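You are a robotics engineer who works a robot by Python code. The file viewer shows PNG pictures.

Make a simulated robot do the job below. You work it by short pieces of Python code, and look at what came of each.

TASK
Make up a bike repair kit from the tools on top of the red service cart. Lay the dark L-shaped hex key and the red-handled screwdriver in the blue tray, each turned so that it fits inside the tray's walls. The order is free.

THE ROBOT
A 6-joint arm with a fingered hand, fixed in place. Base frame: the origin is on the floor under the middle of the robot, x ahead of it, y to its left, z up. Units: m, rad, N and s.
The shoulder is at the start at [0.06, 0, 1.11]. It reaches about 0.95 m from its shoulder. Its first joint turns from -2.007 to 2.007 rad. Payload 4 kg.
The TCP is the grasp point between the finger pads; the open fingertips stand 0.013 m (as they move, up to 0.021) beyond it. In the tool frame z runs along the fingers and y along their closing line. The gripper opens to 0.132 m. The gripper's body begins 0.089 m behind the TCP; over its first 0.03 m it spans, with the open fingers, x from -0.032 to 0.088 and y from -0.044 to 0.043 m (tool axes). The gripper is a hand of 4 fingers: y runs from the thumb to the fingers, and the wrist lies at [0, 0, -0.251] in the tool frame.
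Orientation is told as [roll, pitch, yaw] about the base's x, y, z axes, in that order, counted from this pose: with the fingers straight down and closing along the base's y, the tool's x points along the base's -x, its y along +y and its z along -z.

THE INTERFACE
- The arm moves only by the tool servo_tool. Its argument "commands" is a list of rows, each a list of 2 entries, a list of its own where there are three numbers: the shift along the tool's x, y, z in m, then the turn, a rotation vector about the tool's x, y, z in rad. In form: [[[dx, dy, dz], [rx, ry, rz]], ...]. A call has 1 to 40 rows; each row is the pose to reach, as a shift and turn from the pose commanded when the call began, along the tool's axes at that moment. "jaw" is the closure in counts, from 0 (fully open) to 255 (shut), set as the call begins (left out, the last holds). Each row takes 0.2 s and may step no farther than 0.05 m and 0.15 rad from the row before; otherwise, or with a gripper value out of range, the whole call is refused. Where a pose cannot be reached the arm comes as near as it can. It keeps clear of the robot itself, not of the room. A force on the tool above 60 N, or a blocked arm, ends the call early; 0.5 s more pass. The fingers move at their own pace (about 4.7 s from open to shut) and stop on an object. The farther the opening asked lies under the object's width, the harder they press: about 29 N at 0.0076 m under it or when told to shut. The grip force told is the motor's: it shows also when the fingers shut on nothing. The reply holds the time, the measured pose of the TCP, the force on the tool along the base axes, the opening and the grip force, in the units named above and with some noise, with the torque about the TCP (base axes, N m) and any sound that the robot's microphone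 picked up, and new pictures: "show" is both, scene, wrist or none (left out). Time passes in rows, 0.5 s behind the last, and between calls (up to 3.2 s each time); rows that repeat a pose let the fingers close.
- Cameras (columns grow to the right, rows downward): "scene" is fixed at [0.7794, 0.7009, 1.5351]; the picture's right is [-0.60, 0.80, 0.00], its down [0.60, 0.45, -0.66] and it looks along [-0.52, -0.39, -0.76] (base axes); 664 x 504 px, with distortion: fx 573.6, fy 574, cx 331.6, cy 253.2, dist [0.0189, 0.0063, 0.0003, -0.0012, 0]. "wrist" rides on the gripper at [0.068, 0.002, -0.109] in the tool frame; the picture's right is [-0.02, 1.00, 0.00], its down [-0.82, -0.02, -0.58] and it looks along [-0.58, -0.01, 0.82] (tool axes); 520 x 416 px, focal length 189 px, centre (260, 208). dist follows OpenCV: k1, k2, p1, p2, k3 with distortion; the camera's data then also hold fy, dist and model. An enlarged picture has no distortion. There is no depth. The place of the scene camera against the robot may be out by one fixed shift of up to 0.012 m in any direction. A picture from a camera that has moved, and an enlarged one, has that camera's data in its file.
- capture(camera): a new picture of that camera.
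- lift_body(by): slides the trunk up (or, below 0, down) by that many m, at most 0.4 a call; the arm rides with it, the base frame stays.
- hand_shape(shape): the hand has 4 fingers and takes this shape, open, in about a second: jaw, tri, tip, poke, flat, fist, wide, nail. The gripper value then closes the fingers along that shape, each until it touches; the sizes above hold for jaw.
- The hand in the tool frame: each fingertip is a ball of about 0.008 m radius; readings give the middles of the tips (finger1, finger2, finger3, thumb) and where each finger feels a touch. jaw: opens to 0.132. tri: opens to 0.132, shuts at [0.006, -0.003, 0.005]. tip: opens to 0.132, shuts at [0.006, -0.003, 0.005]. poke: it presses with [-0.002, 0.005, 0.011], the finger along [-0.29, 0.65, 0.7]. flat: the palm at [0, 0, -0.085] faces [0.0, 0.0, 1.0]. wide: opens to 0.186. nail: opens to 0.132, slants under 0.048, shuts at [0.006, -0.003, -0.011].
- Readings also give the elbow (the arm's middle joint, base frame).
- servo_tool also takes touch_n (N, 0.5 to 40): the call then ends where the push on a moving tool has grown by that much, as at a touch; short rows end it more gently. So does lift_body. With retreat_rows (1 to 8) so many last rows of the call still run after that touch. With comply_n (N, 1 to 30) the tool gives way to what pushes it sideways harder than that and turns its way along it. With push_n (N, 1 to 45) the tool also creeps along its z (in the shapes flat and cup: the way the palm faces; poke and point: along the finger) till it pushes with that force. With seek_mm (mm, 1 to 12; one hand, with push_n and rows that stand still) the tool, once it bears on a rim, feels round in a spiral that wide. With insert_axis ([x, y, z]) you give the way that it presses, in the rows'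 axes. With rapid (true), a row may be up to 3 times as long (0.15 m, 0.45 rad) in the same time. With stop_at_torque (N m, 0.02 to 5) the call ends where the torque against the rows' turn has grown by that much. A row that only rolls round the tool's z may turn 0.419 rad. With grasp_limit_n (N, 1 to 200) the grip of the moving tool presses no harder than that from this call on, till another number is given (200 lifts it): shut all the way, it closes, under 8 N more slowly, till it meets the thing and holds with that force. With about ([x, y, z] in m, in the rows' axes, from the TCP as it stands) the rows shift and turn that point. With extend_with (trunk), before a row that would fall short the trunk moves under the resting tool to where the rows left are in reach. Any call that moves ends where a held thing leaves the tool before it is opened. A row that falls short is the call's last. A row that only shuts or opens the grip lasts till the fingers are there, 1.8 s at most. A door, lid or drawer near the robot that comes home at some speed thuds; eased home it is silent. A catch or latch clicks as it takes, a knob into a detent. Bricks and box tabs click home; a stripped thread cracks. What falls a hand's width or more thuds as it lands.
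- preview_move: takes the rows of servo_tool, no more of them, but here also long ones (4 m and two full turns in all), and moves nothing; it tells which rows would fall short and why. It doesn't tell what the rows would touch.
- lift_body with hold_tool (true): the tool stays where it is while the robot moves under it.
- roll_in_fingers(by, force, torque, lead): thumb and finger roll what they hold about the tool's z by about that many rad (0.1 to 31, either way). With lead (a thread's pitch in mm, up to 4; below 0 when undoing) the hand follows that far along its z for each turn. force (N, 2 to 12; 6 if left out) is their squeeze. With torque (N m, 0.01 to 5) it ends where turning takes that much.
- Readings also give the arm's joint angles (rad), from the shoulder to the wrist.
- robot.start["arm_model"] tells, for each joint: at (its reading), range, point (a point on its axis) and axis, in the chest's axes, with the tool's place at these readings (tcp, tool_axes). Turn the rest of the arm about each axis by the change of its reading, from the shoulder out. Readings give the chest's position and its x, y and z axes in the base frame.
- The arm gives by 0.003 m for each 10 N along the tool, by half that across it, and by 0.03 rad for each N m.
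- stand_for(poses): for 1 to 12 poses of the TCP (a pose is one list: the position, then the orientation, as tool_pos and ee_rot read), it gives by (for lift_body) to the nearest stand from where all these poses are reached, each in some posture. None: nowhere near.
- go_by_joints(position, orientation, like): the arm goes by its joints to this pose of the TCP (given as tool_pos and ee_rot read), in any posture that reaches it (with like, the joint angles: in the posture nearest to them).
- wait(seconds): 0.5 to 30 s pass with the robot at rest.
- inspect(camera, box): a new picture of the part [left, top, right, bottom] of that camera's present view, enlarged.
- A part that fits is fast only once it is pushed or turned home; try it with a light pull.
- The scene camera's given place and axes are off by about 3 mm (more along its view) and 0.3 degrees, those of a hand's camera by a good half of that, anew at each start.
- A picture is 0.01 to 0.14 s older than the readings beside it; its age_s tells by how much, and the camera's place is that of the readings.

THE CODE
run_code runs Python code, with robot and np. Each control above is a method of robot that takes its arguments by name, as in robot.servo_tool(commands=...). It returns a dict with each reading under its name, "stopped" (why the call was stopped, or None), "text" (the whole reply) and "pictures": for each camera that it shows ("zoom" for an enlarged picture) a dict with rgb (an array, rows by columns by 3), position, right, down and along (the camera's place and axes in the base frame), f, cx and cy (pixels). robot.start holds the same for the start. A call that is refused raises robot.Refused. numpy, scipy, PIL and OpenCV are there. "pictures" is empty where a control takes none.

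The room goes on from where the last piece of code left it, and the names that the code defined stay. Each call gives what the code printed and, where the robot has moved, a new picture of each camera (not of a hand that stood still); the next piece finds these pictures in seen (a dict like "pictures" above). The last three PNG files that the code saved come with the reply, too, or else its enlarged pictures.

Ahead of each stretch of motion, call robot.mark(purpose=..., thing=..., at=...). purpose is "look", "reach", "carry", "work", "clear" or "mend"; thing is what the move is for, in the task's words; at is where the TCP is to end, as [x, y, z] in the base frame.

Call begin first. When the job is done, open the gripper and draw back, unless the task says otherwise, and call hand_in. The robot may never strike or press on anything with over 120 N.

Request:
begin()

```text
The code runs in /workdir/runs/start0.
clock: 0.0
tool_pos: [0.1541, 0.4116, 1.0689]
ee_rot: [0.0, -0.001, 0.001]
contact_force: [-0.4, 0.1, 0.6]
wrist_torque: [0.03, -0.02, 0.03]
finger_gap: 0.1322
finger_force: 0.2
shape: jaw
fingertips: [[0.0176, 0.0742, 0.0052], [-0.0179, 0.0745, 0.0053], [-0.0178, -0.0738, 0.005], [0.0182, -0.0734, 0.0051]]
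joint angles: [-1.347, 0.323, 0.0, 1.881, 0.0, 0.937, -0.225]
elbow: [0.0949, 0.1576, 1.4658]
trunk travel left (down, up): [-0.817, 0.173]
chest position: [0.0004, -0.0007, 1.1106]
chest axes: [[1.0, 0.0004, 0.0], [-0.0004, 1.0, 0.0], [0.0, 0.0, 1.0]]
at 0 s; pictures: scene, wrist
```

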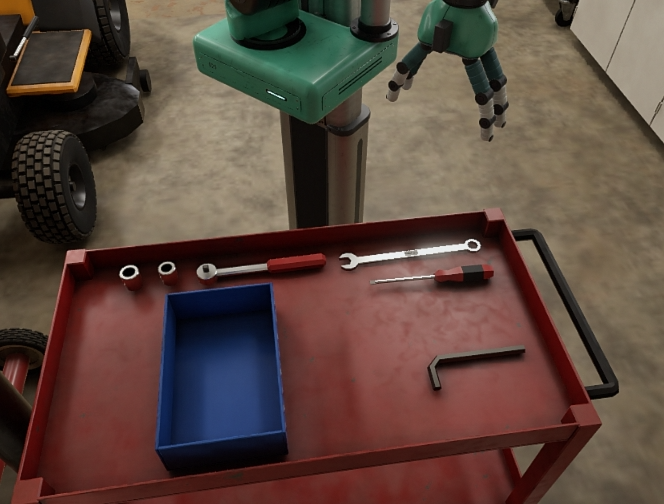

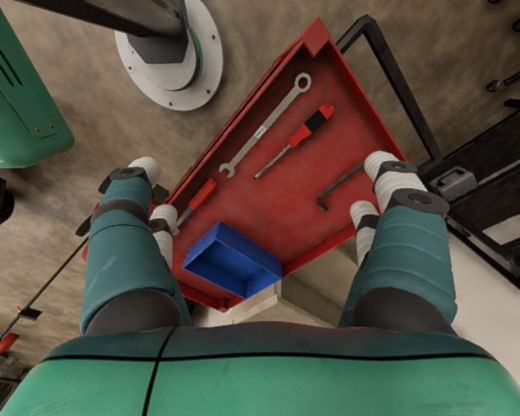

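```python
import numpy as np, cv2
from PIL import Image
st=robot.start
print(st.keys())
for k,v in st['pictures'].items():
    print(k,{a:b for a,b in v.items() if a!='rgb'})
print(st['arm_model'])
z1=robot.inspect(camera='scene',box=[350,230,510,330])
z2=robot.inspect(camera='scene',box=[400,310,560,420])
z3=robot.inspect(camera='scene',box=[120,260,340,490])
for z in (z1,z2,z3):
    print({a:b for a,b in z['pictures']['zoom'].items() if a!='rgb'}, z['pictures']['zoom']['rgb'].shape)
```

```text
dict_keys(['stopped', 'text', 'clock', 'tool_pos', 'ee_rot', 'contact_force', 'wrist_torque', 'finger_gap', 'finger_force', 'shape', 'fingertips', 'joint angles', 'elbow', 'trunk travel left (down, up)', 'chest position', 'chest axes', 'pictures', 'arm_model'])
scene {'position': array([0.7794, 0.7009, 1.5351]), 'right': array([-0.6003,  0.7998,  0.    ]), 'down': array([ 0.6041,  0.4534, -0.6553]), 'along': array([-0.5241, -0.3933, -0.7554]), 'f': 573.6, 'cx': 331.6, 'cy': 253.2, 'fy': 574.0, 'dist': array([ 0.0189,  0.0063,  0.0003, -0.0012,  0.    ]), 'model': 'radial', 'age_s': 0.11}
wrist {'position': array([0.086 , 0.4145, 1.1772]), 'right': array([2.330e-02, 9.997e-01, 5.000e-04]), 'down': array([ 0.8159, -0.0194,  0.5777]), 'along': array([ 0.5777, -0.013 , -0.8162]), 'f': 188.8, 'cx': 260.0, 'cy': 208.0, 'age_s': 0.09}
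{'at': [-1.34687, 0.32358, 0.0, 1.88077, 0.0, 0.93724, -0.22427], 'range': [[-1.95477, 1.95477], [-0.31416, 2.70526], [0.0, 0.0], [0.03491, 2.56563], [-2.86234, 2.86234], [-2.00713, 2.00713], [-3.00197, 3.00197]], 'point': [[0.06, 0.0, -0.1], [0.06, 0.0, 0.0], [0.0683, 0.0363, 0.1109], [0.0954, 0.1553, 0.3578], [0.1175, 0.2523, 0.3309], [0.154, 0.4127, 0.2101], [0.154, 0.4127, 0.1401]], 'axis': [[0.0, 0.0, -1.0], [-0.975, 0.2221, 0.0], [0.0, 0.0, 0.0], [-0.975, 0.2221, 0.0], [0.179, 0.7858, -0.592], [-0.975, 0.222, 0.0], [0.0, 0.0, -1.0]], 'slides': [False, False, False, False, False, False, False], 'tcp': [0.154, 0.4127, -0.0412], 'tool_axes': [[-1.0, -0.0004, 0.0], [-0.0004, 1.0, 0.0], [0.0, 0.0, -1.0]]}
{'position': array([0.7794, 0.7009, 1.5351]), 'right': array([-0.6003,  0.7998,  0.    ]), 'down': array([ 0.6041,  0.4534, -0.6553]), 'along': array([-0.5241, -0.3933, -0.7554]), 'f': 2382.3, 'cx': -76.5, 'cy': 140.8, 'age_s': 0.11} (504, 664, 3)
{'position': array([0.7794, 0.7009, 1.5351]), 'right': array([-0.6003,  0.7998,  0.    ]), 'down': array([ 0.6041,  0.4534, -0.6553]), 'along': array([-0.5241, -0.3933, -0.7554]), 'f': 2385.9, 'cx': -284.4, 'cy': -211.6, 'age_s': 0.11} (504, 664, 3)
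{'position': array([0.7794, 0.7009, 1.5351]), 'right': array([-0.6003,  0.7998,  0.    ]), 'down': array([ 0.6041,  0.4534, -0.6553]), 'along': array([-0.5241, -0.3933, -0.7554]), 'f': 1263.3, 'cx': 554.7, 'cy': -14.9, 'age_s': 0.11} (504, 664, 3)
at 0 s; pictures: 002_zoom.png, 003_zoom.png, 004_zoom.png
```

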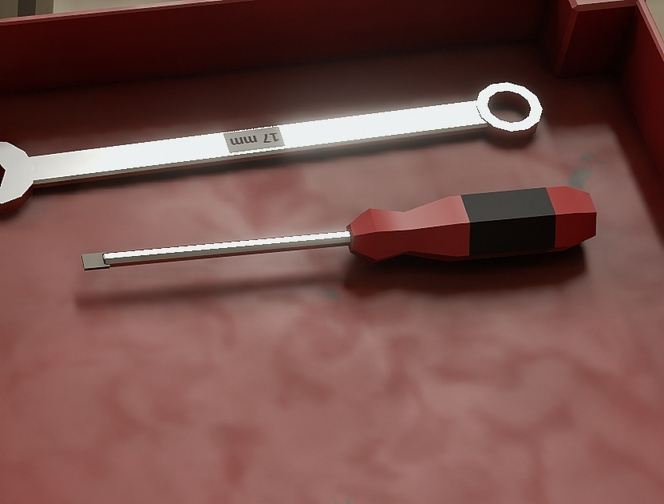

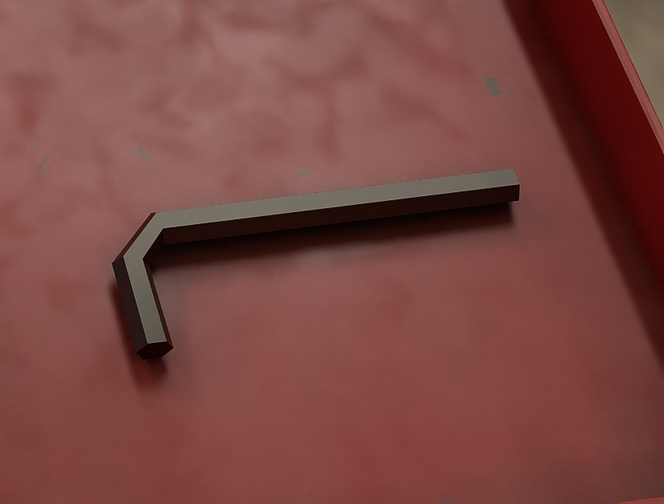

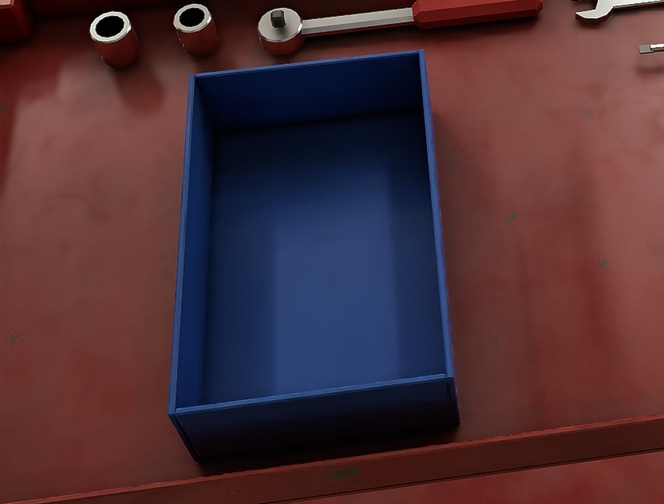

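```python
w1=robot.inspect(camera='wrist',box=[210,60,350,190])
w2=robot.inspect(camera='wrist',box=[295,140,395,220])
w3=robot.inspect(camera='wrist',box=[170,205,300,310])
for z in (w1,w2,w3):
    print({a:b for a,b in z['pictures']['zoom'].items() if a!='rgb'}, z['pictures']['zoom']['rgb'].shape)
```

```text
{'position': array([0.086 , 0.4145, 1.1772]), 'right': array([2.330e-02, 9.997e-01, 5.000e-04]), 'down': array([ 0.8159, -0.0194,  0.5777]), 'along': array([ 0.5777, -0.013 , -0.8162]), 'f': 604.2, 'cx': 196.0, 'cy': 473.6, 'age_s': 0.09} (416, 520, 3)
{'position': array([0.086 , 0.4145, 1.1772]), 'right': array([2.330e-02, 9.997e-01, 5.000e-04]), 'down': array([ 0.8159, -0.0194,  0.5777]), 'along': array([ 0.5777, -0.013 , -0.8162]), 'f': 981.9, 'cx': -182.0, 'cy': 353.6, 'age_s': 0.09} (416, 520, 3)
{'position': array([0.086 , 0.4145, 1.1772]), 'right': array([2.330e-02, 9.997e-01, 5.000e-04]), 'down': array([ 0.8159, -0.0194,  0.5777]), 'along': array([ 0.5777, -0.013 , -0.8162]), 'f': 748.1, 'cx': 359.0, 'cy': 11.9, 'age_s': 0.09} (416, 520, 3)
at 0 s; pictures: 005_zoom.png, 006_zoom.png, 007_zoom.png
```

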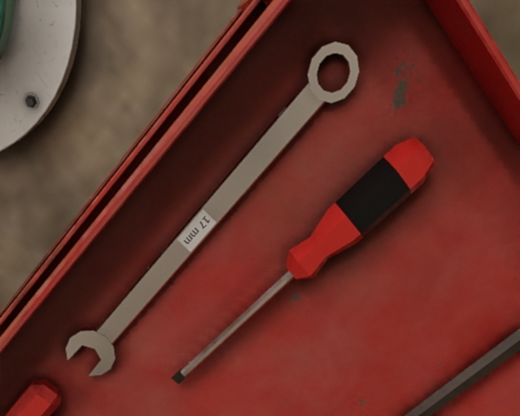

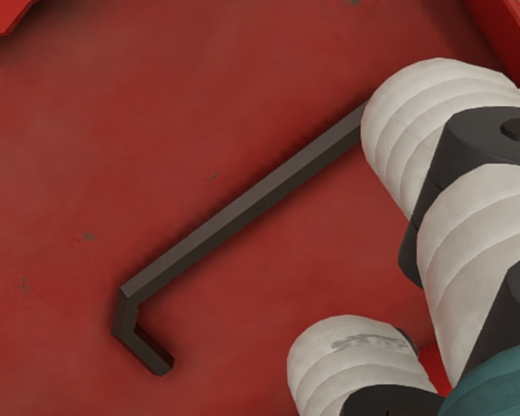

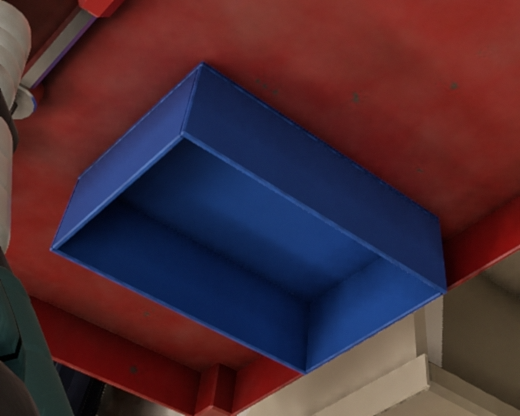

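```python
def Z(z): return z['pictures']['zoom']
def ray(p,uv):
    u,v=uv
    if 'dist' in p:
        K=np.array([[p['f'],0,p['cx']],[0,p['fy'],p['cy']],[0,0,1]])
        x,y=cv2.undistortPoints(np.array([[[u,v]]],float),K,np.array(p['dist']))[0,0]
    else:
        x=(u-p['cx'])/p['f'];y=(v-p['cy'])/p['f']
    d=x*np.array(p['right'])+y*np.array(p['down'])+np.array(p['along'])
    return np.array(p['position']),d/np.linalg.norm(d)
def tri(*obs):
    A=np.zeros((3,3));b=np.zeros(3);rs=[]
    for p,uv in obs:
        o,d=ray(p,uv);M=np.eye(3)-np.outer(d,d);A+=M;b+=M@o;rs.append((o,M))
    X=np.linalg.solve(A,b)
    return X,[round(float(np.linalg.norm(M@(X-o))),4) for o,M in rs]
def onz(p,uv,z):
    o,d=ray(p,uv);return o+d*(z-o[2])/d[2]
def proj(p,X):
    v=np.array(X)-p['position'];x=v@p['right']/(v@p['along']);y=v@p['down']/(v@p['along'])
    return np.array([p['cx']+p['f']*x,p['cy']+p.get('fy',p['f'])*y])
np.set_printoptions(precision=4,suppress=True)
for n,o in {
 'sd tip':((Z(z1),(82,261)),(Z(w1),(175,381))),
 'sd neck':((Z(z1),(350,238)),(Z(w1),(291,274))),
 'ring':((Z(z1),(509,105)),(Z(w1),(333,72))),
 'label':((Z(z1),(255,139)),(Z(w1),(197,230))),
 'hex short end':((Z(z2),(154,351)),(Z(w2),(167,369))),
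 'hex bend':((Z(z2),(158,214)),(Z(w2),(125,294))),
 'tray far right top':((Z(z3),(422,51)),(Z(w3),(183,133))),
 'tray far left top':((Z(z3),(191,74)),(Z(w3),(52,250))),
 'tray near left top':((Z(z3),(169,415)),(Z(w3),(305,373))),
 'tray near right top':((Z(z3),(453,378)),(Z(w3),(446,292))),
 'tray near right bot':((Z(z3),(459,424)),(Z(w3),(440,219))),
 'tray far left inbot':((Z(z3),(215,130)),(Z(w3),(118,199))),
}.items(): print(n,*tri(*o))
```

```text
sd tip [0.2771 0.3986 0.7921] [0.0033, 0.0033]
sd neck [0.2039 0.4764 0.7911] [0.0045, 0.0045]
ring [0.0974 0.4925 0.7854] [0.0044, 0.0044]
label [0.1773 0.4169 0.7863] [0.004, 0.004]
hex short end [0.3755 0.5833 0.7856] [0.003, 0.003]
hex bend [0.3294 0.5563 0.7878] [0.0045, 0.0045]
tray far right top [0.4053 0.3029 0.8479] [0.0028, 0.0028]
tray far left top [0.5148 0.1929 0.8489] [0.0011, 0.0011]
tray near left top [0.6841 0.3579 0.8448] [0.0019, 0.0019]
tray near right top [0.5732 0.4703 0.8461] [0.0031, 0.0031]
tray near right bot [0.5733 0.4709 0.7795] [0.0022, 0.0022]
tray far left inbot [0.5215 0.2182 0.8032] [0.0064, 0.0064]
at 0 s; pictures: none, as the robot has not moved
```

```python
z4=robot.inspect(camera='scene',box=[375,50,525,155])
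z5=robot.inspect(camera='scene',box=[420,330,530,400])
z6=robot.inspect(camera='scene',box=[425,245,505,305])
from scipy.spatial.transform import Rotation as Rot
R0=np.diag([-1.,1,-1])
def Rof(rpy): return Rot.from_euler('xyz',rpy).as_matrix()@R0
print({k:v for k,v in z4.items() if k not in('pictures','text')})
P=np.array(st['tool_pos']);R=Rof(st['ee_rot'])
im=Z(z4)['rgb'].copy()
for t in st['fingertips']:
    X=P+R@np.array(t);uv=proj(Z(z4),X);r=0.008*Z(z4)['f']/((X-Z(z4)['position'])@Z(z4)['along']);print(X,uv,r)
    cv2.circle(im,tuple(int(round(a)) for a in uv),int(r),(255,255,0),1)
Image.fromarray(im).save('a.png');Image.fromarray(Z(z5)['rgb']).save('b.png');Image.fromarray(Z(z6)['rgb']).save('c.png')
```

```text
{'stopped': None, '4.43 times; it has an f, cx and cy of its own': ''}
[0.1364 0.4858 1.0637] [507.1595 339.6147] 26.168625054257856
[0.1719 0.4861 1.0636] [453.864  397.8845] 26.81296306062129
[0.172  0.3378 1.0639] [ 38.5447 225.0376] 24.907209134372607
[0.136  0.3382 1.0638] [ 99.9927 175.2501] 24.346219435854394
at 0 s; pictures: a.png, b.png, c.png
```

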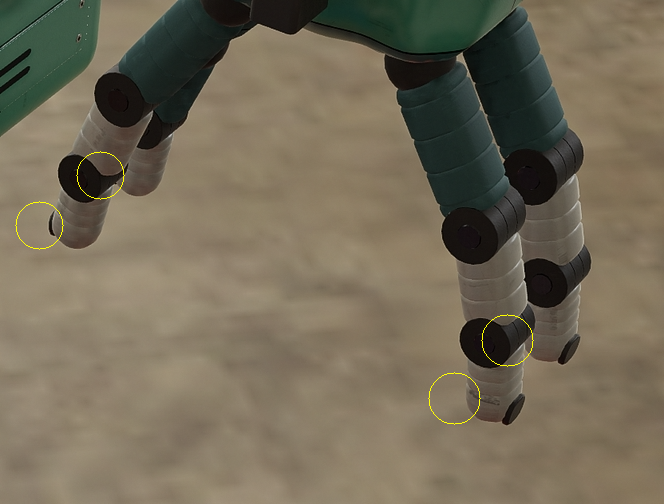

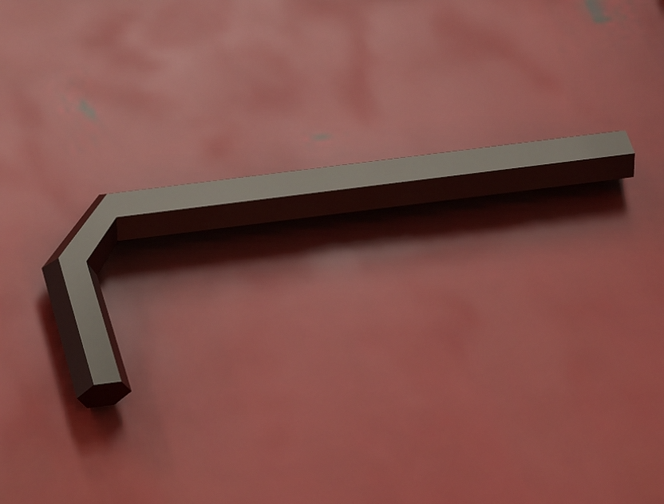

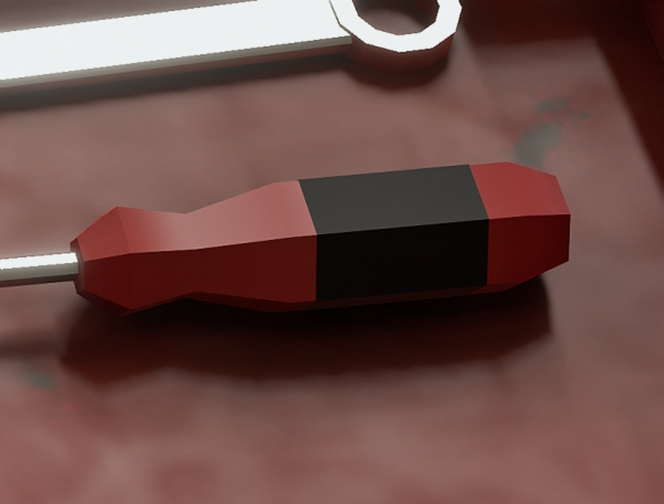

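```python
from scipy.optimize import least_squares
tips_uv=[(552,337),(494,396),(77,225),(141,173)]
pairs={
 'sd tip':((Z(z1),(82,261)),(Z(w1),(175,381))),
 'sd neck':((Z(z1),(350,238)),(Z(w1),(291,274))),
 'ring':((Z(z1),(509,105)),(Z(w1),(333,72))),
 'label':((Z(z1),(255,139)),(Z(w1),(197,230))),
 'hex short end':((Z(z2),(154,351)),(Z(w2),(167,369))),
 'hex bend':((Z(z2),(158,214)),(Z(w2),(125,294))),
 'tray far right top':((Z(z3),(422,51)),(Z(w3),(183,133))),
 'tray far left top':((Z(z3),(191,74)),(Z(w3),(52,250))),
 'tray near left top':((Z(z3),(169,415)),(Z(w3),(305,373))),
 'tray near right top':((Z(z3),(453,378)),(Z(w3),(446,292))),
 'tray near right bot':((Z(z3),(459,424)),(Z(w3),(440,219)))}
def sh(p,s):
    q=dict(p);q['position']=p['position']+s[:3];r=Rot.from_rotvec(s[3:]).as_matrix()
    for k in('right','down','along'):q[k]=r@p[k]
    return q
def res(s):
    r=[]
    for t,uv in zip(st['fingertips'],tips_uv):
        r+=list((proj(sh(Z(z4),s),P+R@np.array(t))-uv)/4)
    for a,b in pairs.values():
        o1,d1=ray(sh(a[0],s),a[1]);o2,d2=ray(*b);n=np.cross(d1,d2);n/=np.linalg.norm(n);r.append((o1-o2)@n/0.003)
    return np.r_[r,s[:3]/0.007,s[3:]/0.004]
S=least_squares(res,np.zeros(6)).x;print(S,res(S))
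for n,(a,b) in pairs.items(): print(n,*tri((sh(a[0],S),a[1]),b))
def SZ(z): return sh(Z(z),S)
for zt in (0.78,):
    print('hex top face', [onz(SZ(z5),uv,zt+0.010) for uv in [(106,194),(625,131),(634,153),(118,217),(59,260),(87,260),(93,384),(120,383)]])
    print('hex end',[onz(SZ(z5),uv,zt+0.005) for uv in [(77,397),(131,391)]])
    print('sd top face',[onz(SZ(z6),uv,zt+0.025) for uv in [(299,180),(469,165),(488,219),(317,235),(563,195)]])
```

```text
[ 0.0054 -0.0077 -0.0019  0.0041  0.0022  0.0068] [-1.2544  0.5116 -0.0383  0.2356 -0.1017 -1.0808 -0.7695 -0.4123  0.7387
  0.3073  0.6262  0.6473  0.8764  0.0293  0.2395  0.4602  0.2413  0.1822
  0.7451  0.7728 -1.0972 -0.2666  1.0253  0.547   1.7031]
sd tip [0.2808 0.3942 0.788 ] [0.0011, 0.0011]
sd neck [0.2065 0.4722 0.7887] [0.0005, 0.0005]
ring [0.0997 0.4878 0.7844] [0.0009, 0.0009]
label [0.1799 0.4123 0.7825] [0.001, 0.001]
hex short end [0.3781 0.5799 0.7841] [0.0013, 0.0013]
hex bend [0.332  0.5526 0.7862] [0.0, 0.0]
tray far right top [0.4113 0.2981 0.8436] [0.0004, 0.0004]
tray far left top [0.5221 0.1877 0.8444] [0.0007, 0.0007]
tray near left top [0.6903 0.3553 0.8426] [0.0004, 0.0004]
tray near right top [0.5781 0.4676 0.8441] [0.0003, 0.0003]
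tray near right bot [0.5779 0.4683 0.7772] [0.0011, 0.0011]
hex top face [array([0.3341, 0.5523, 0.79  ]), array([0.2397, 0.646 , 0.79  ]), array([0.2442, 0.6506, 0.79  ]), array([0.338, 0.558, 0.79 ]), array([0.357 , 0.5526, 0.79  ]), array([0.3529, 0.558 , 0.79  ]), array([0.3807, 0.5761, 0.79  ]), array([0.3766, 0.5811, 0.79  ])]
hex end [array([0.3832, 0.5741, 0.785 ]), array([0.3741, 0.5834, 0.785 ])]
sd top face [array([0.1736, 0.5004, 0.805 ]), array([0.1495, 0.5254, 0.805 ]), array([0.1597, 0.5349, 0.805 ]), array([0.1839, 0.5101, 0.805 ]), array([0.1451, 0.5438, 0.805 ])]
at 0 s; pictures: none, as the robot has not moved
```

```python
def onx(p,uv,x):
    o,d=ray(p,uv);return o+d*(x-o[0])/d[0]
for uv,x in [((420,62),0.172),((466,237),0.182),((483,345),0.181),((494,396),0.172),((118,101),0.182),((76,179),0.181),((77,225),0.172),((228,0),0.172)]:
    print(R.T@(onx(SZ(z4),uv,x)-P))
def top(p,z,x0,x1,y0,y1,res=0.0005):
    xs=np.arange(x0,x1,res);ys=np.arange(y0,y1,res)
    X,Y=np.meshgrid(xs,ys,indexing='ij');V=np.stack([X,Y,np.full_like(X,z)],-1)-p['position']
    d=V@p['along'];u=p['cx']+p['f']*(V@p['right'])/d;v=p['cy']+p.get('fy',p['f'])*(V@p['down'])/d
    return cv2.remap(p['rgb'],u.astype('f4'),v.astype('f4'),cv2.INTER_CUBIC)
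zz=robot.inspect(camera='scene',box=[130,200,620,500])
Image.fromarray(top(SZ(zz),0.785,0.0,0.75,0.1,0.85,0.001)).save('a.png')
print('hex top face', [onz(SZ(z5),uv,0.788) for uv in [(106,194),(625,131),(634,153),(118,217),(59,260),(87,260),(93,384),(120,383)]])
print('sd top face',[onz(SZ(z6),uv,0.802) for uv in [(299,180),(469,165),(488,219),(317,235),(563,195)]])
```

```text
[-0.018   0.0303 -0.0884]
[-0.028   0.0585 -0.0489]
[-0.027   0.0706 -0.0169]
[-0.018   0.0746  0.005 ]
[-0.0279 -0.0577 -0.0484]
[-0.0268 -0.0702 -0.0162]
[-0.0178 -0.0734  0.0065]
[-0.018  -0.031  -0.0858]
hex top face [array([0.3329, 0.552 , 0.788 ]), array([0.2382, 0.6459, 0.788 ]), array([0.2428, 0.6504, 0.788 ]), array([0.3367, 0.5576, 0.788 ]), array([0.3558, 0.5523, 0.788 ]), array([0.3517, 0.5577, 0.788 ]), array([0.3796, 0.5758, 0.788 ]), array([0.3755, 0.5808, 0.788 ])]
sd top face [array([0.1711, 0.4996, 0.802 ]), array([0.1469, 0.5247, 0.802 ]), array([0.1571, 0.5342, 0.802 ]), array([0.1814, 0.5093, 0.802 ]), array([0.1425, 0.5432, 0.802 ])]
at 0 s; pictures: a.png
```

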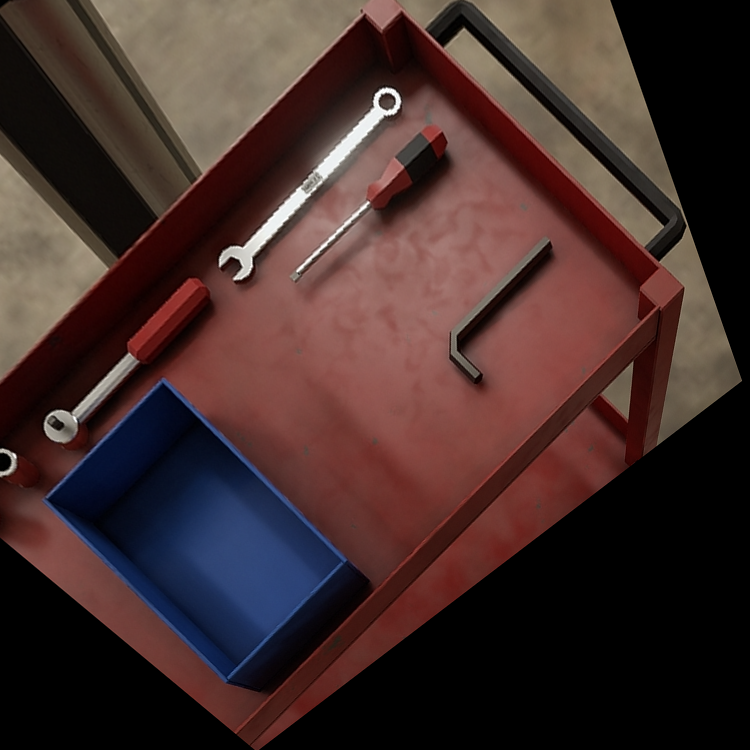

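```python
from scipy.spatial.transform import Slerp
from scipy.interpolate import PchipInterpolator
cur={'P':np.array(st['tool_pos']),'R':Rof(st['ee_rot'])}
def upd(r):
    cur['P']=np.array(r['tool_pos']);cur['R']=Rof(r['ee_rot']);cur['r']=r
def rows_of(poses):
    P,R=cur['P'],cur['R']
    return [[list(map(float,R.T@(p-P))),list(map(float,Rot.from_matrix(R.T@r).as_rotvec()))] for p,r in poses]
def line(P1,R1,n,ease=True):
    sl=Slerp([0,1],Rot.from_matrix([cur['R'],R1]));out=[]
    for i in range(1,n+1):
        t=i/n;s=t*t*(3-2*t) if ease else t
        out.append((cur['P']+s*(np.array(P1)-cur['P']),sl(s).as_matrix()))
    return out
def run(poses,**k):
    r=robot.servo_tool(commands=rows_of(poses),**k);upd(r);print(r['text']);return r
def Ry(d): return Rof([0,0,np.radians(d)])
tgt=np.array([0.166,0.515,0.865])
ps=line(tgt,Ry(-46),14)
print(robot.preview_move(commands=rows_of(ps))['text'])
robot.mark(purpose='reach',thing='red-handled screwdriver',at=[0.166,0.515,0.80])
r1=run(ps,jaw=160,show='both')
```

```text
every row is in reach
fingertips at the last pose, as now bent (base frame): [[0.207, 0.58, 0.86], [0.232, 0.555, 0.86], [0.125, 0.452, 0.86], [0.1, 0.478, 0.86]]
clock: 3.2
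tool_pos: [0.165, 0.5161, 0.8645]
ee_rot: [-0.003, -0.003, -0.802]
contact_force: [0.3, 0.0, -0.2]
wrist_torque: [-0.05, 0.04, 0.01]
finger_gap: 0.0498
finger_force: 0.1
shape: jaw
fingertips: [[0.0179, 0.0327, 0.0047], [-0.0175, 0.0332, 0.0051], [-0.0178, -0.0335, 0.0048], [0.0176, -0.0327, 0.0044]]
joint angles: [-1.372, 0.86, 0.0, 1.649, -0.003, 0.635, 0.604]
elbow: [0.1245, 0.3122, 1.3383]
joints allow a turn about the tool's z of: [2.269, -3.491]
trunk travel left (down, up): [-0.817, 0.173]
chest position: [0.0005, -0.0005, 1.1106]
chest axes: [[1.0, 0.0, -0.0001], [0.0, 1.0, -0.0002], [0.0001, 0.0002, 1.0]]
at 3 s; pictures: scene, wrist
```

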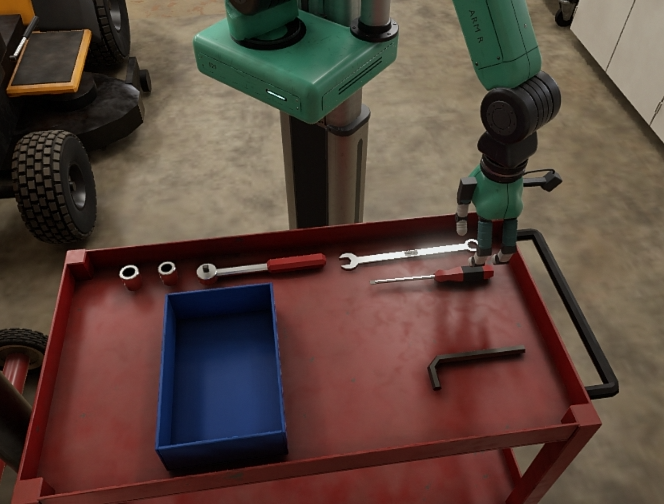

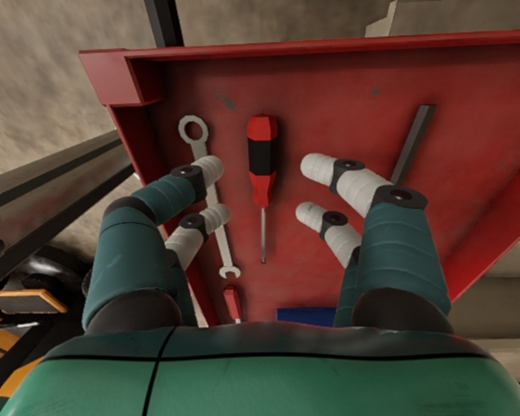

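```python
w4=robot.inspect(camera='wrist',box=[170,100,310,212])
w5=robot.inspect(camera='wrist',box=[200,190,320,286])
z7=robot.inspect(camera='scene',box=[420,160,580,290])
```

```text
at 3 s; pictures: 015_zoom.png, 016_zoom.png, 017_zoom.png
```

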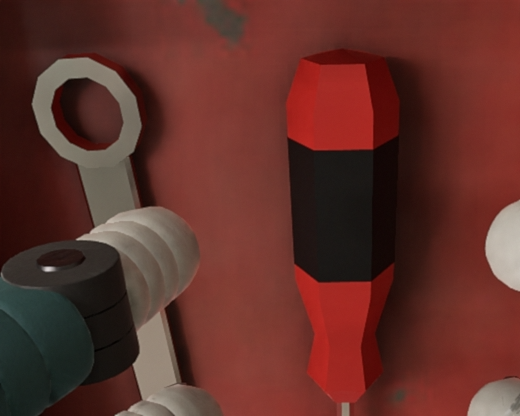

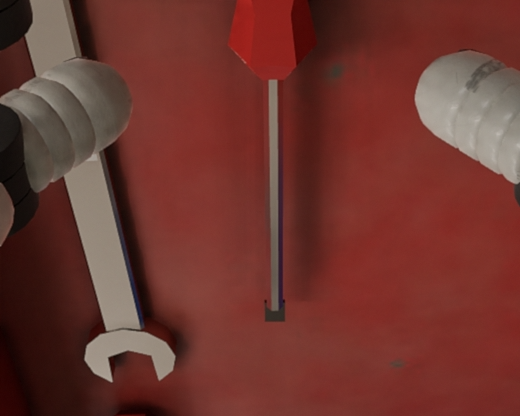

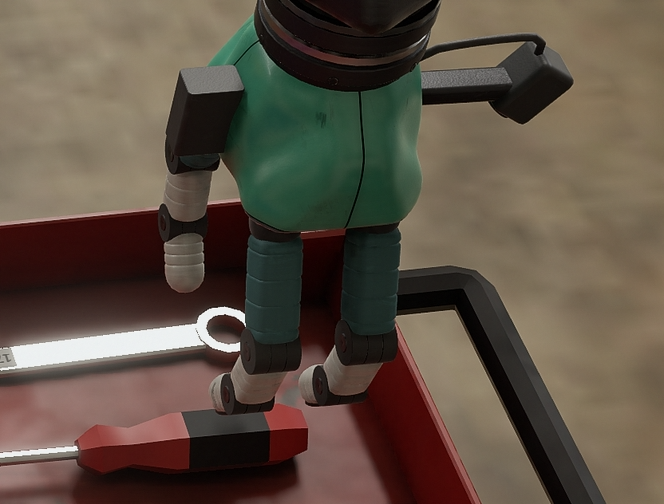

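```python
for t in r1['fingertips']: print(proj(SZ(z7),cur['P']+cur['R']@np.array(t)), proj(Z(w4),cur['P']+cur['R']@np.array(t)), proj(Z(w5),cur['P']+cur['R']@np.array(t)))
B=[]
for a,b in [((299,180),(316,282)),((469,165),(313,150)),((488,219),(373,150)),((317,235),(372,281))]:
    X,e=tri((SZ(z6),a),(Z(w4),b));print(X,e);B.append(X)
print(np.mean(B,0))
print('side vertex',tri((SZ(z6),(487,284)),(Z(w4),(399,137))),tri((SZ(z6),(316,300)),(Z(w4),(395,263))))
print('ring',tri((Z(w1),(333,72)),(Z(w4),(87,112))),tri((SZ(z1),(509,105)),(Z(w4),(87,112))))
print('tip',tri((Z(w1),(175,381)),(Z(w5),(275,321))),tri((SZ(z1),(82,261)),(Z(w5),(275,321))))
print('neck',tri((Z(w1),(291,274)),(Z(w5),(273,76))),tri((SZ(z1),(350,238)),(Z(w5),(273,76))))
print('spot',tri((Z(w1),(296,297)),(Z(w5),(336,71))),tri((SZ(z6),(41,381)),(Z(w5),(336,71))))
print('spot2',tri((Z(w1),(400,97)),(Z(w4),(229,25))),tri((SZ(z6),(535,148)),(Z(w4),(229,25))))
def ontx(p,uv,x):
    o,d=ray(p,uv);o=cur['R'].T@(o-cur['P']);d=cur['R'].T@d;return o+d*(x-o[0])/d[0]
for uv in [(247,350),(224,394)]: print(ontx(SZ(z7),uv,-0.027))
wp=r1['pictures']['wrist']
for uv in [(348,164),(401,196),(187,171),(128,203)]: print(ontx(wp,uv,0.028))
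```

```text
[317.0256 389.0134] [528.2515 255.3501] [486.2813 -92.045 ]
[230.3706 398.2538] [506.1588 418.3211] [460.5061  98.0917]
[185.0593 274.9955] [177.2835 426.1871] [ 76.8104 107.2689]
[268.7466 268.8461] [150.5953 265.4336] [ 45.6735 -80.2807]
[0.1705 0.5001 0.801 ] [0.0008, 0.0008]
[0.1467 0.5255 0.8016] [0.0009, 0.0009]
[0.1572 0.5352 0.802 ] [0.001, 0.001]
[0.1812 0.5103 0.8014] [0.0011, 0.0011]
[0.1639 0.5178 0.8015]
side vertex (array([0.1624, 0.5401, 0.7905]), [0.0008, 0.0008]) (array([0.1864, 0.5151, 0.7898]), [0.001, 0.001])
ring (array([0.1   , 0.4891, 0.7812]), [0.0006, 0.0006]) (array([0.1007, 0.4885, 0.784 ]), [0.0015, 0.0015])
tip (array([0.2809, 0.3955, 0.7885]), [0.0008, 0.0008]) (array([0.282 , 0.3943, 0.7886]), [0.001, 0.001])
neck (array([0.2069, 0.4727, 0.7904]), [0.0011, 0.0011]) (array([0.2081, 0.4725, 0.7904]), [0.0002, 0.0002])
spot (array([0.2266, 0.4792, 0.776 ]), [0.0008, 0.0008]) (array([0.2273, 0.4784, 0.7765]), [0.001, 0.001])
spot2 (array([0.1138, 0.5292, 0.7757]), [0.0015, 0.0015]) (array([0.1154, 0.529 , 0.78  ]), [0.0007, 0.0007])
[-0.027   0.0523 -0.0469]
[-0.027   0.0452 -0.0129]
[ 0.028   0.0464 -0.0129]
[ 0.028   0.0546 -0.0456]
[ 0.028  -0.0384 -0.0177]
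[ 0.028  -0.0524 -0.047 ]
at 3 s; pictures: none, as the robot has not moved
```

```python
g=np.array([0.1657,0.5157,0.7925])
robot.mark(purpose='reach',thing='red-handled screwdriver',at=g.tolist())
r=run(line(g,Ry(-46.3),7),jaw=172)
r2=robot.servo_tool(commands=[[[0,0,0],[0,0,0]]]*2,jaw=255,grasp_limit_n=15,show='both');upd(r2);print(r2['text'])
```

```text
clock: 5.0
tool_pos: [0.1647, 0.5171, 0.7925]
ee_rot: [-0.001, 0.006, -0.808]
contact_force: [0.1, -0.6, 0.1]
wrist_torque: [0.0, 0.02, -0.02]
finger_gap: 0.0421
finger_force: 0.1
shape: jaw
fingertips: [[0.0174, 0.0286, 0.0053], [-0.0183, 0.0288, 0.0052], [-0.0176, -0.0299, 0.0048], [0.0177, -0.029, 0.0051]]
joint angles: [-1.368, 1.002, 0.0, 1.635, 0.01, 0.504, 0.597]
elbow: [0.1287, 0.3386, 1.2883]
joints allow a turn about the tool's z of: [2.269, -3.491]
trunk travel left (down, up): [-0.817, 0.173]
chest position: [0.0005, -0.0006, 1.1106]
chest axes: [[1.0, 0.0, -0.0001], [0.0, 1.0, -0.0001], [0.0001, 0.0001, 1.0]]
clock: 6.7
tool_pos: [0.1647, 0.5169, 0.7927]
ee_rot: [-0.003, 0.007, -0.809]
contact_force: [0.5, 0.7, -0.5]
mean force: [-0.13, -0.05, 0.06]
wrist_torque: [0.03, 0.01, 0.01]
finger_gap: 0.0235
finger_force: 14.7
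shape: jaw
fingertips: [[0.0178, 0.0208, 0.0051], [-0.0182, 0.0204, 0.0034], [-0.018, -0.0195, 0.0036], [0.0183, -0.0178, 0.0047]]
touch: [[0.019, 0.0161, 0.005], [-0.0174, 0.0141, 0.0058], [-0.0185, -0.0141, 0.005], [0.0176, -0.0122, 0.0049]]
joint angles: [-1.368, 1.0, 0.0, 1.635, 0.012, 0.503, 0.595]
elbow: [0.129, 0.3416, 1.2904]
joints allow a turn about the tool's z of: [2.269, -3.491]
trunk travel left (down, up): [-0.817, 0.173]
chest position: [0.0004, -0.0007, 1.1106]
chest axes: [[1.0, 0.0, 0.0], [0.0, 1.0, 0.0], [0.0, 0.0, 1.0]]
at 7 s; pictures: scene, wrist
```

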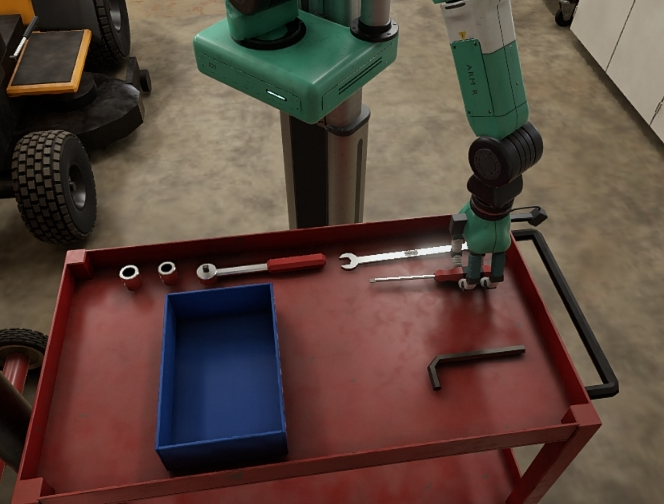

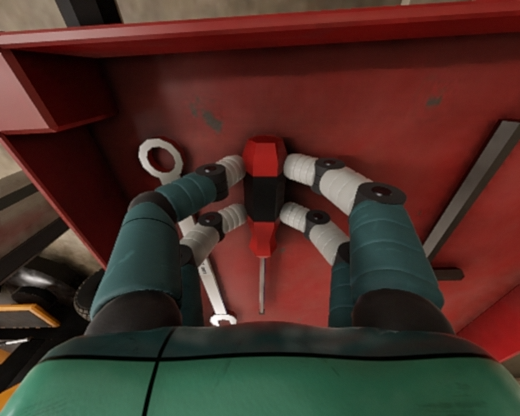

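```python
wp=r2['pictures']['wrist']
for uv in [(329,162),(381,192),(211,169)]: print(ontx(wp,uv,0.028))
tipB=onz(wp,(261.5,314),0.789);print(tipB, cur['R'].T@(tipB-cur['P']), cur['R'].T@(onz(wp,(264,138),0.789)-cur['P']))
print('hex end top',tri((SZ(z5),(625,131)),(wp,(505,121))), onz(r1['pictures']['wrist'],(430,105),0.788))
TC=np.array([0.5505,0.3272]);eu=np.array([np.cos(np.radians(45.2)),np.sin(np.radians(45.2))]);ev=np.array([eu[1],-eu[0]])
from scipy.optimize import differential_evolution
def tf(pts,u,v,a):
    c,s=np.cos(a),np.sin(a);p=np.array(pts,float).copy();p[:,:2]=p[:,:2]@np.array([[c,s],[-s,c]])+[u,v];return p
sd=[(s,0,.014) for s in np.linspace(-.026,.05,9)]+[(s,0,.004) for s in np.linspace(.06,.165,12)]
hx=[(s,0,.0065) for s in np.linspace(-.083,.045,14)]+[(.061,-s,.0065) for s in np.linspace(.016,.044,5)]
def hand(k,t,shift=0): return [(x,y*k+shift,.006) for x in(-.022,.022) for y in(-1,1)],[(x,y*t,.010) for x in(-.018,.018) for y in(-1,1)]
def wall(p): return min((.116-abs(p[:,0])-p[:,2]).min(),(.0755-abs(p[:,1])-p[:,2]).min())
def dd(p,q): return (np.linalg.norm(p[:,None,:2]-q[None,:,:2],axis=2)-p[:,None,2]-q[None,:,2]).min()
def cl(x,tilt):
    k1,t1=hand(.054,.028,-0.052*np.sin(np.radians(tilt)));k2,t2=hand(.051,.022)
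    A=tf(sd,*x[:3]);H=tf(hx,*x[3:])
    return np.array([wall(A),wall(tf(k1,*x[:3])),wall(H),wall(tf(k2,*x[3:])),dd(A,H),dd(A,tf(t2,*x[3:]))])
for tilt in (0,5,8):
    o=differential_evolution(lambda x:-cl(x,tilt).min(),[(-.08,-.04),(-.03,.03),(-.1,.6),(-.03,.06),(-.04,.03),(-.3,.8)],seed=1,tol=1e-4,maxiter=300)
    print(tilt,o.x,np.degrees(o.x[[2,5]]),cl(o.x,tilt))
```

```text
[ 0.028   0.0378 -0.0128]
[ 0.028   0.0488 -0.045 ]
[ 0.028  -0.0247 -0.0182]
[0.2799 0.3926 0.789 ] [-0.1695 -0.0024  0.0025] [0.037  0.0033 0.0039]
hex end top (array([0.2373, 0.6453, 0.7863]), [0.0006, 0.0006]) [0.2404 0.6488 0.788 ]
0 [-0.0622  0.0036  0.3741  0.0352 -0.0083  0.1464] [21.4362  8.3859] [0.0076 0.0076 0.0076 0.0076 0.0076 0.0076]
5 [-0.0641  0.007   0.3463  0.0355 -0.0079  0.1132] [19.8395  6.488 ] [0.0085 0.0085 0.0085 0.0085 0.0085 0.0085]
8 [-0.0651  0.0092  0.3293  0.0356 -0.0076  0.0966] [18.8699  5.5352] [0.009 0.009 0.009 0.009 0.009 0.009]
at 7 s; pictures: none, as the robot has not moved
```

```python
def bez(ctrl,R1,n,r0=0.0,r1=1.0):
    ctrl=np.array([cur['P']]+[np.array(c) for c in ctrl]);from math import comb
    m=len(ctrl)-1;ts=np.linspace(0,1,400)
    C=sum(comb(m,i)*np.outer(ts**i*(1-ts)**(m-i),ctrl[i]) for i in range(m+1))
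    L=np.r_[0,np.cumsum(np.linalg.norm(np.diff(C,axis=0),axis=1))];L/=L[-1]
    sl=Slerp([0,1],Rot.from_matrix([cur['R'],R1]));out=[]
    for i in range(1,n+1):
        t=i/n;s=t*t*(3-2*t)
        out.append((np.array([np.interp(s,L,C[:,k]) for k in range(3)]),sl(np.clip((s-r0)/(r1-r0),0,1)).as_matrix()))
    return out
def T(u,v,z): return np.r_[TC+u*eu+v*ev,z]
pl=T(-0.062,0.004,0.88);print(pl)
ps=bez([cur['P']+[0,0,0.13],cur['P']+[0.02,-0.02,0.15],pl+[0,0,0.05],pl],Ry(26.8),22,0.08,0.97)
for p,r in ps[::2]: print(p,p+r@[-0.168,0,0.003])
print(robot.preview_move(commands=rows_of(ps))['text'])
robot.mark(purpose='carry',thing='red-handled screwdriver',at=T(-0.062,0.004,0.796).tolist())
r3=run(ps,show='both')
```

```text
[0.5097 0.2804 0.88  ]
[0.1647 0.5169 0.7958] [0.2806 0.3953 0.7916]
[0.1652 0.5165 0.8185] [0.2811 0.3949 0.8143]
[0.1714 0.5117 0.8587] [0.2959 0.399  0.8546]
[0.2008 0.4904 0.8983] [0.3413 0.3983 0.8943]
[0.2508 0.4555 0.917 ] [0.4056 0.3901 0.9131]
[0.3072 0.4169 0.923 ] [0.4716 0.3824 0.9193]
[0.364  0.3783 0.9222] [0.532  0.3761 0.9187]
[0.4169 0.3425 0.917 ] [0.5826 0.3706 0.9136]
[0.4619 0.3123 0.9083] [0.6213 0.3655 0.9052]
[0.4947 0.2904 0.8967] [0.6468 0.3617 0.8937]
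[0.5092 0.2807 0.883 ] [0.6592 0.3564 0.88  ]
every row is in reach
fingertips at the last pose, as now bent (base frame): [[0.485, 0.29, 0.877], [0.518, 0.305, 0.878], [0.535, 0.27, 0.878], [0.502, 0.256, 0.877]]
clock: 11.6
tool_pos: [0.5117, 0.2795, 0.8826]
ee_rot: [-0.003, -0.002, 0.468]
contact_force: [-1.2, -0.4, -0.9]
wrist_torque: [-0.05, 0.0, 0.02]
finger_gap: 0.0235
finger_force: 14.9
shape: jaw
fingertips: [[0.0178, 0.0208, 0.0051], [-0.0182, 0.0204, 0.0034], [-0.018, -0.0195, 0.0036], [0.0183, -0.0178, 0.0047]]
touch: [[0.0185, 0.0166, 0.0048], [-0.018, 0.0154, 0.0053], [-0.0187, -0.0141, 0.0048], [0.0181, -0.0118, 0.0052]]
joint angles: [-0.555, 0.836, 0.0, 1.632, -0.005, 0.672, -1.48]
elbow: [0.3268, 0.1664, 1.3428]
joints allow a turn about the tool's z of: [4.363, -1.396]
trunk travel left (down, up): [-0.817, 0.173]
chest position: [0.0005, -0.0008, 1.1106]
chest axes: [[1.0, 0.0, -0.0001], [0.0, 1.0, 0.0001], [0.0001, -0.0001, 1.0]]
at 12 s; pictures: scene, wrist
```

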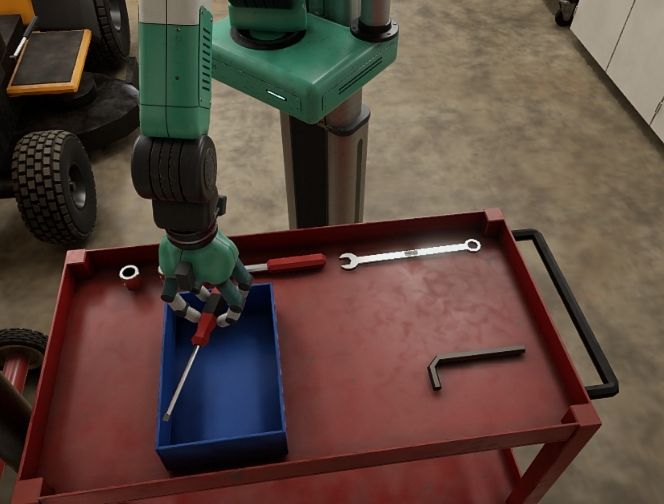

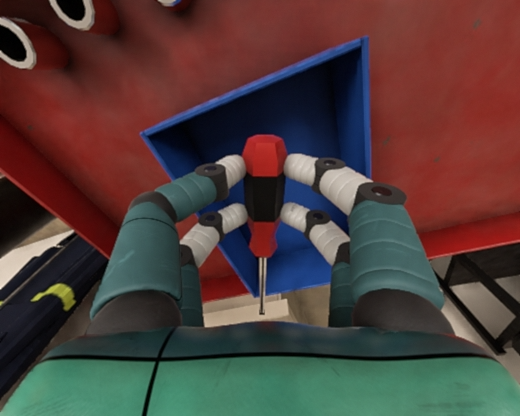

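```python
wp=r3['pictures']['wrist'];sp=sh(r3['pictures']['scene'],S)
def UV(X): return np.array([(X[:2]-TC)@eu,(X[:2]-TC)@ev,X[2]])
for a,b in [((422,51),(368,35.5)),((191,74),(139,133)),((169,415),(250,296))]:
    X,e=tri((SZ(z3),a),(wp,b));print(X,e,UV(X),UV(onz(wp,b,0.844)))
X,e=tri((sp,(166.5,420)),(wp,(261.5,314)));print('tip',X,e,UV(X),cur['R'].T@(X-cur['P']))
print(UV(cur['P']))
z8=robot.inspect(camera='scene',box=[140,230,300,350])
z9=robot.inspect(camera='scene',box=[130,330,290,460])
```

```text
[0.4095 0.298  0.8439] [0.0018, 0.0018] [-0.12   -0.0795  0.8439] [-0.1208 -0.0811  0.844 ]
[0.5217 0.1846 0.8435] [0.0013, 0.0013] [-0.1214  0.0801  0.8435] [-0.122   0.0812  0.844 ]
[0.6918 0.3514 0.842 ] [0.0034, 0.0034] [0.1167 0.0833 0.842 ] [0.1146 0.0858 0.844 ]
tip [0.6638 0.3543 0.8791] [0.0014, 0.0014] [0.099  0.0613 0.8791] [-0.1695 -0.0019  0.0039]
[-0.0612  0.0061  0.8826]
at 12 s; pictures: 024_zoom.png, 025_zoom.png
```

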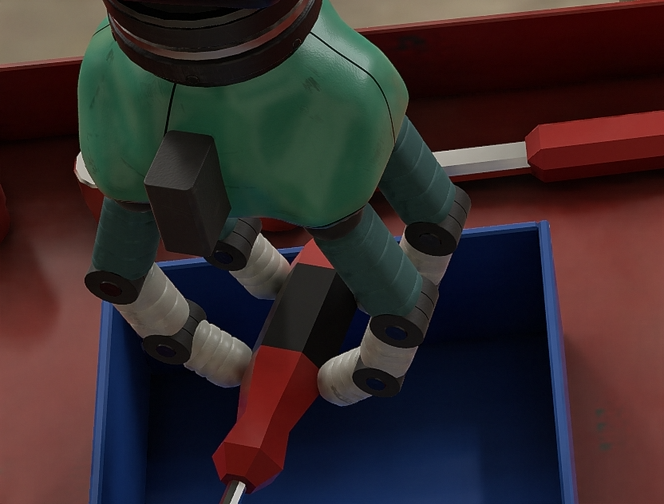

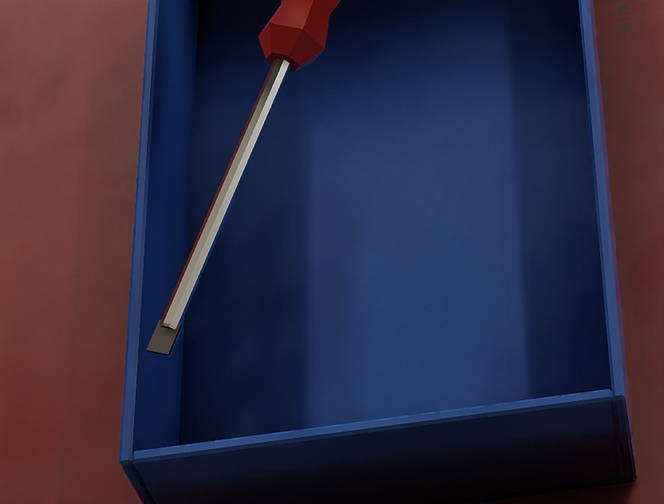

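```python
robot.mark(purpose='carry',thing='red-handled screwdriver',at=T(-0.062,0.005,0.796).tolist())
r=run(line(T(-0.062,0.005,0.805),Ry(26.8),7))
r4=run(line(T(-0.062,0.005,0.792),Ry(26.8),7,ease=False),touch_n=2.5,show='both')
```

```text
clock: 13.4
tool_pos: [0.5104, 0.28, 0.8054]
ee_rot: [-0.003, -0.002, 0.468]
contact_force: [0.0, -0.6, -0.5]
wrist_torque: [-0.03, -0.01, -0.02]
finger_gap: 0.0235
finger_force: 14.6
shape: jaw
fingertips: [[0.0178, 0.0208, 0.0051], [-0.0182, 0.0204, 0.0034], [-0.018, -0.0195, 0.0036], [0.0183, -0.0178, 0.0047]]
touch: [[0.0186, 0.0162, 0.0054], [-0.0177, 0.0157, 0.0058], [-0.0189, -0.0142, 0.0051], [0.0183, -0.0112, 0.0057]]
joint angles: [-0.56, 0.981, 0.0, 1.63, -0.007, 0.527, -1.473]
elbow: [0.3509, 0.1834, 1.2969]
joints allow a turn about the tool's z of: [4.363, -1.396]
trunk travel left (down, up): [-0.817, 0.173]
chest position: [0.0005, -0.0007, 1.1106]
chest axes: [[1.0, 0.0, -0.0001], [0.0, 1.0, 0.0], [0.0001, 0.0, 1.0]]
clock: 15.1
tool_pos: [0.5091, 0.2796, 0.7982]
ee_rot: [0.005, -0.002, 0.468]
contact_force: [0.1, -0.5, 0.9]
wrist_torque: [-0.03, 0.08, -0.04]
finger_gap: 0.0237
finger_force: 14.7
shape: jaw
fingertips: [[0.0178, 0.0208, 0.0051], [-0.0182, 0.0204, 0.0034], [-0.018, -0.0195, 0.0036], [0.0183, -0.0178, 0.0047]]
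touch: [[0.0194, 0.0157, 0.0049], [-0.0177, 0.0155, 0.0047], [-0.0194, -0.0128, 0.0053], [0.0174, -0.0123, 0.0056]]
joint angles: [-0.553, 0.995, 0.0, 1.627, 0.01, 0.52, -1.494]
elbow: [0.356, 0.1853, 1.2932]
joints allow a turn about the tool's z of: [4.363, -1.396]
trunk travel left (down, up): [-0.817, 0.173]
chest position: [0.0004, -0.0007, 1.1106]
chest axes: [[1.0, 0.0, 0.0], [0.0, 1.0, 0.0], [0.0, 0.0, 1.0]]
stopped in row 6: the force on the tool changed by as much as was asked; the commanded pose now lies on the row's line, as far along as the tool got
at 15 s; pictures: scene, wrist
```

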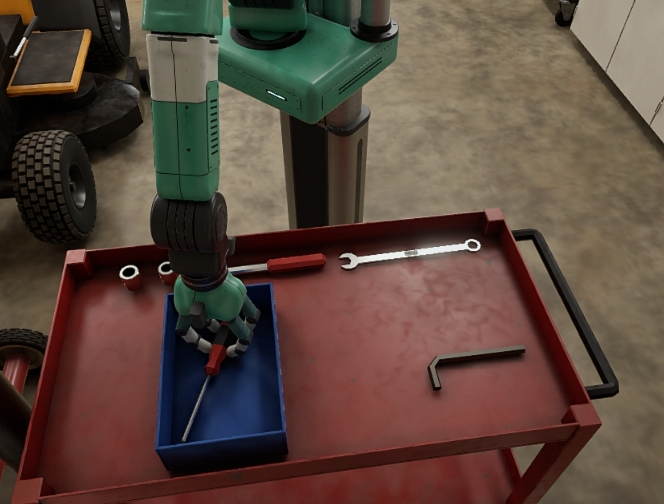

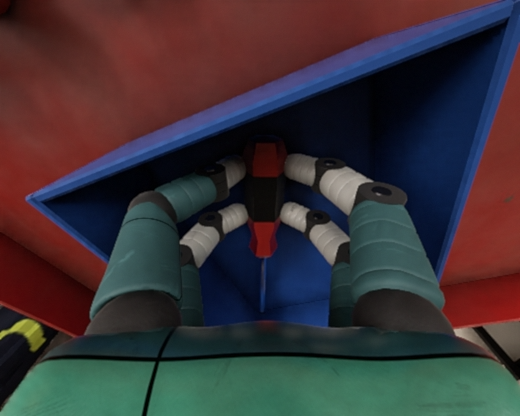

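```python
robot.mark(purpose='clear',thing='red-handled screwdriver',at=(cur['P']+[0,0,0.08]).tolist())
r=robot.servo_tool(commands=[[[0,0,0],[0,0,0]]],jaw=180);upd(r);print(r['finger_gap'],r['contact_force'],r.get('touch'))
assert r['finger_gap']>0.034
hg=np.array([0.3028,0.5861,0.84])
ps=bez([cur['P']+[0,0,0.12],cur['P']+[0,0,0.15],cur['P']+[0,0,0.15],hg+[0,0,0.10],hg+[0,0,0.06],hg],Ry(-44.7),22,0.17,0.95)
for p,r in ps[:10]: print(UV(p))
robot.mark(purpose='reach',thing='dark L-shaped hex key',at=hg.tolist())
r5=run(ps,show='both')
```

```text
0.0408 [0.2, -0.4, -0.5] None
[-0.0629  0.0042  0.8012]
[-0.0629  0.0042  0.8102]
[-0.0629  0.0042  0.8244]
[-0.0629  0.004   0.8433]
[-0.0628  0.0033  0.8663]
[-0.062  -0.0006  0.8924]
[-0.0589 -0.016   0.9166]
[-0.0533 -0.0444  0.9291]
[-0.0468 -0.0769  0.9339]
[-0.04   -0.1109  0.935 ]
clock: 20.9
tool_pos: [0.3046, 0.5849, 0.8403]
ee_rot: [-0.004, -0.004, -0.778]
contact_force: [0.0, -0.2, -1.0]
wrist_torque: [-0.01, 0.0, 0.0]
finger_gap: 0.0408
finger_force: 0.2
shape: jaw
fingertips: [[0.0182, 0.0276, 0.0051], [-0.0181, 0.0284, 0.0056], [-0.0175, -0.0276, 0.0049], [0.0175, -0.0274, 0.0048]]
joint angles: [-1.176, 1.145, 0.0, 1.052, -0.002, 0.948, 0.386]
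elbow: [0.2042, 0.34, 1.239]
joints allow a turn about the tool's z of: [2.618, -3.316]
trunk travel left (down, up): [-0.817, 0.173]
chest position: [0.0004, -0.0006, 1.1106]
chest axes: [[1.0, 0.0, 0.0], [0.0, 1.0, -0.0001], [0.0, 0.0001, 1.0]]
at 21 s; pictures: scene, wrist
```

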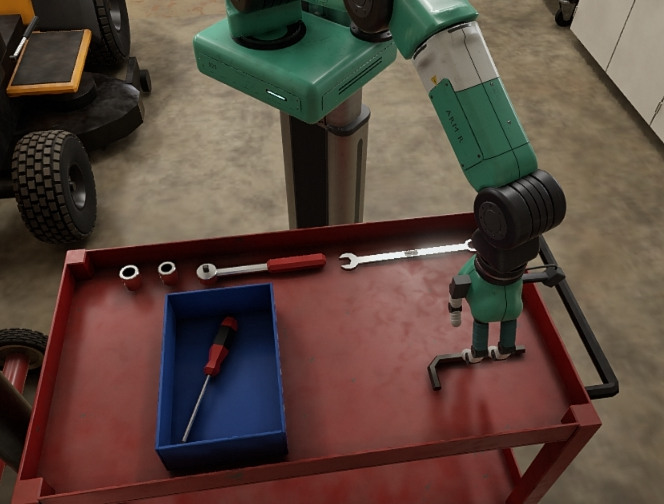

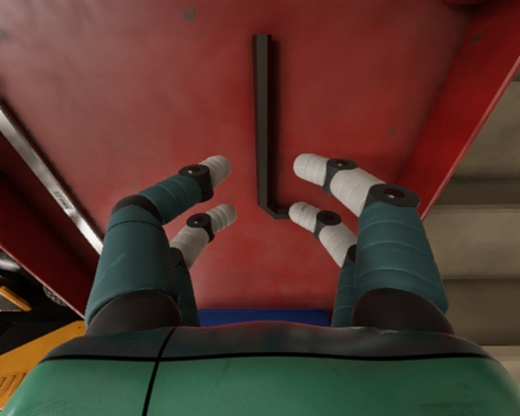

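```python
w6=robot.inspect(camera='wrist',box=[175,0,295,96])
w7=robot.inspect(camera='wrist',box=[215,150,325,238])
z10=robot.inspect(camera='scene',box=[130,275,310,480])
```

```text
at 21 s; pictures: 032_zoom.png, 033_zoom.png, 034_zoom.png
```

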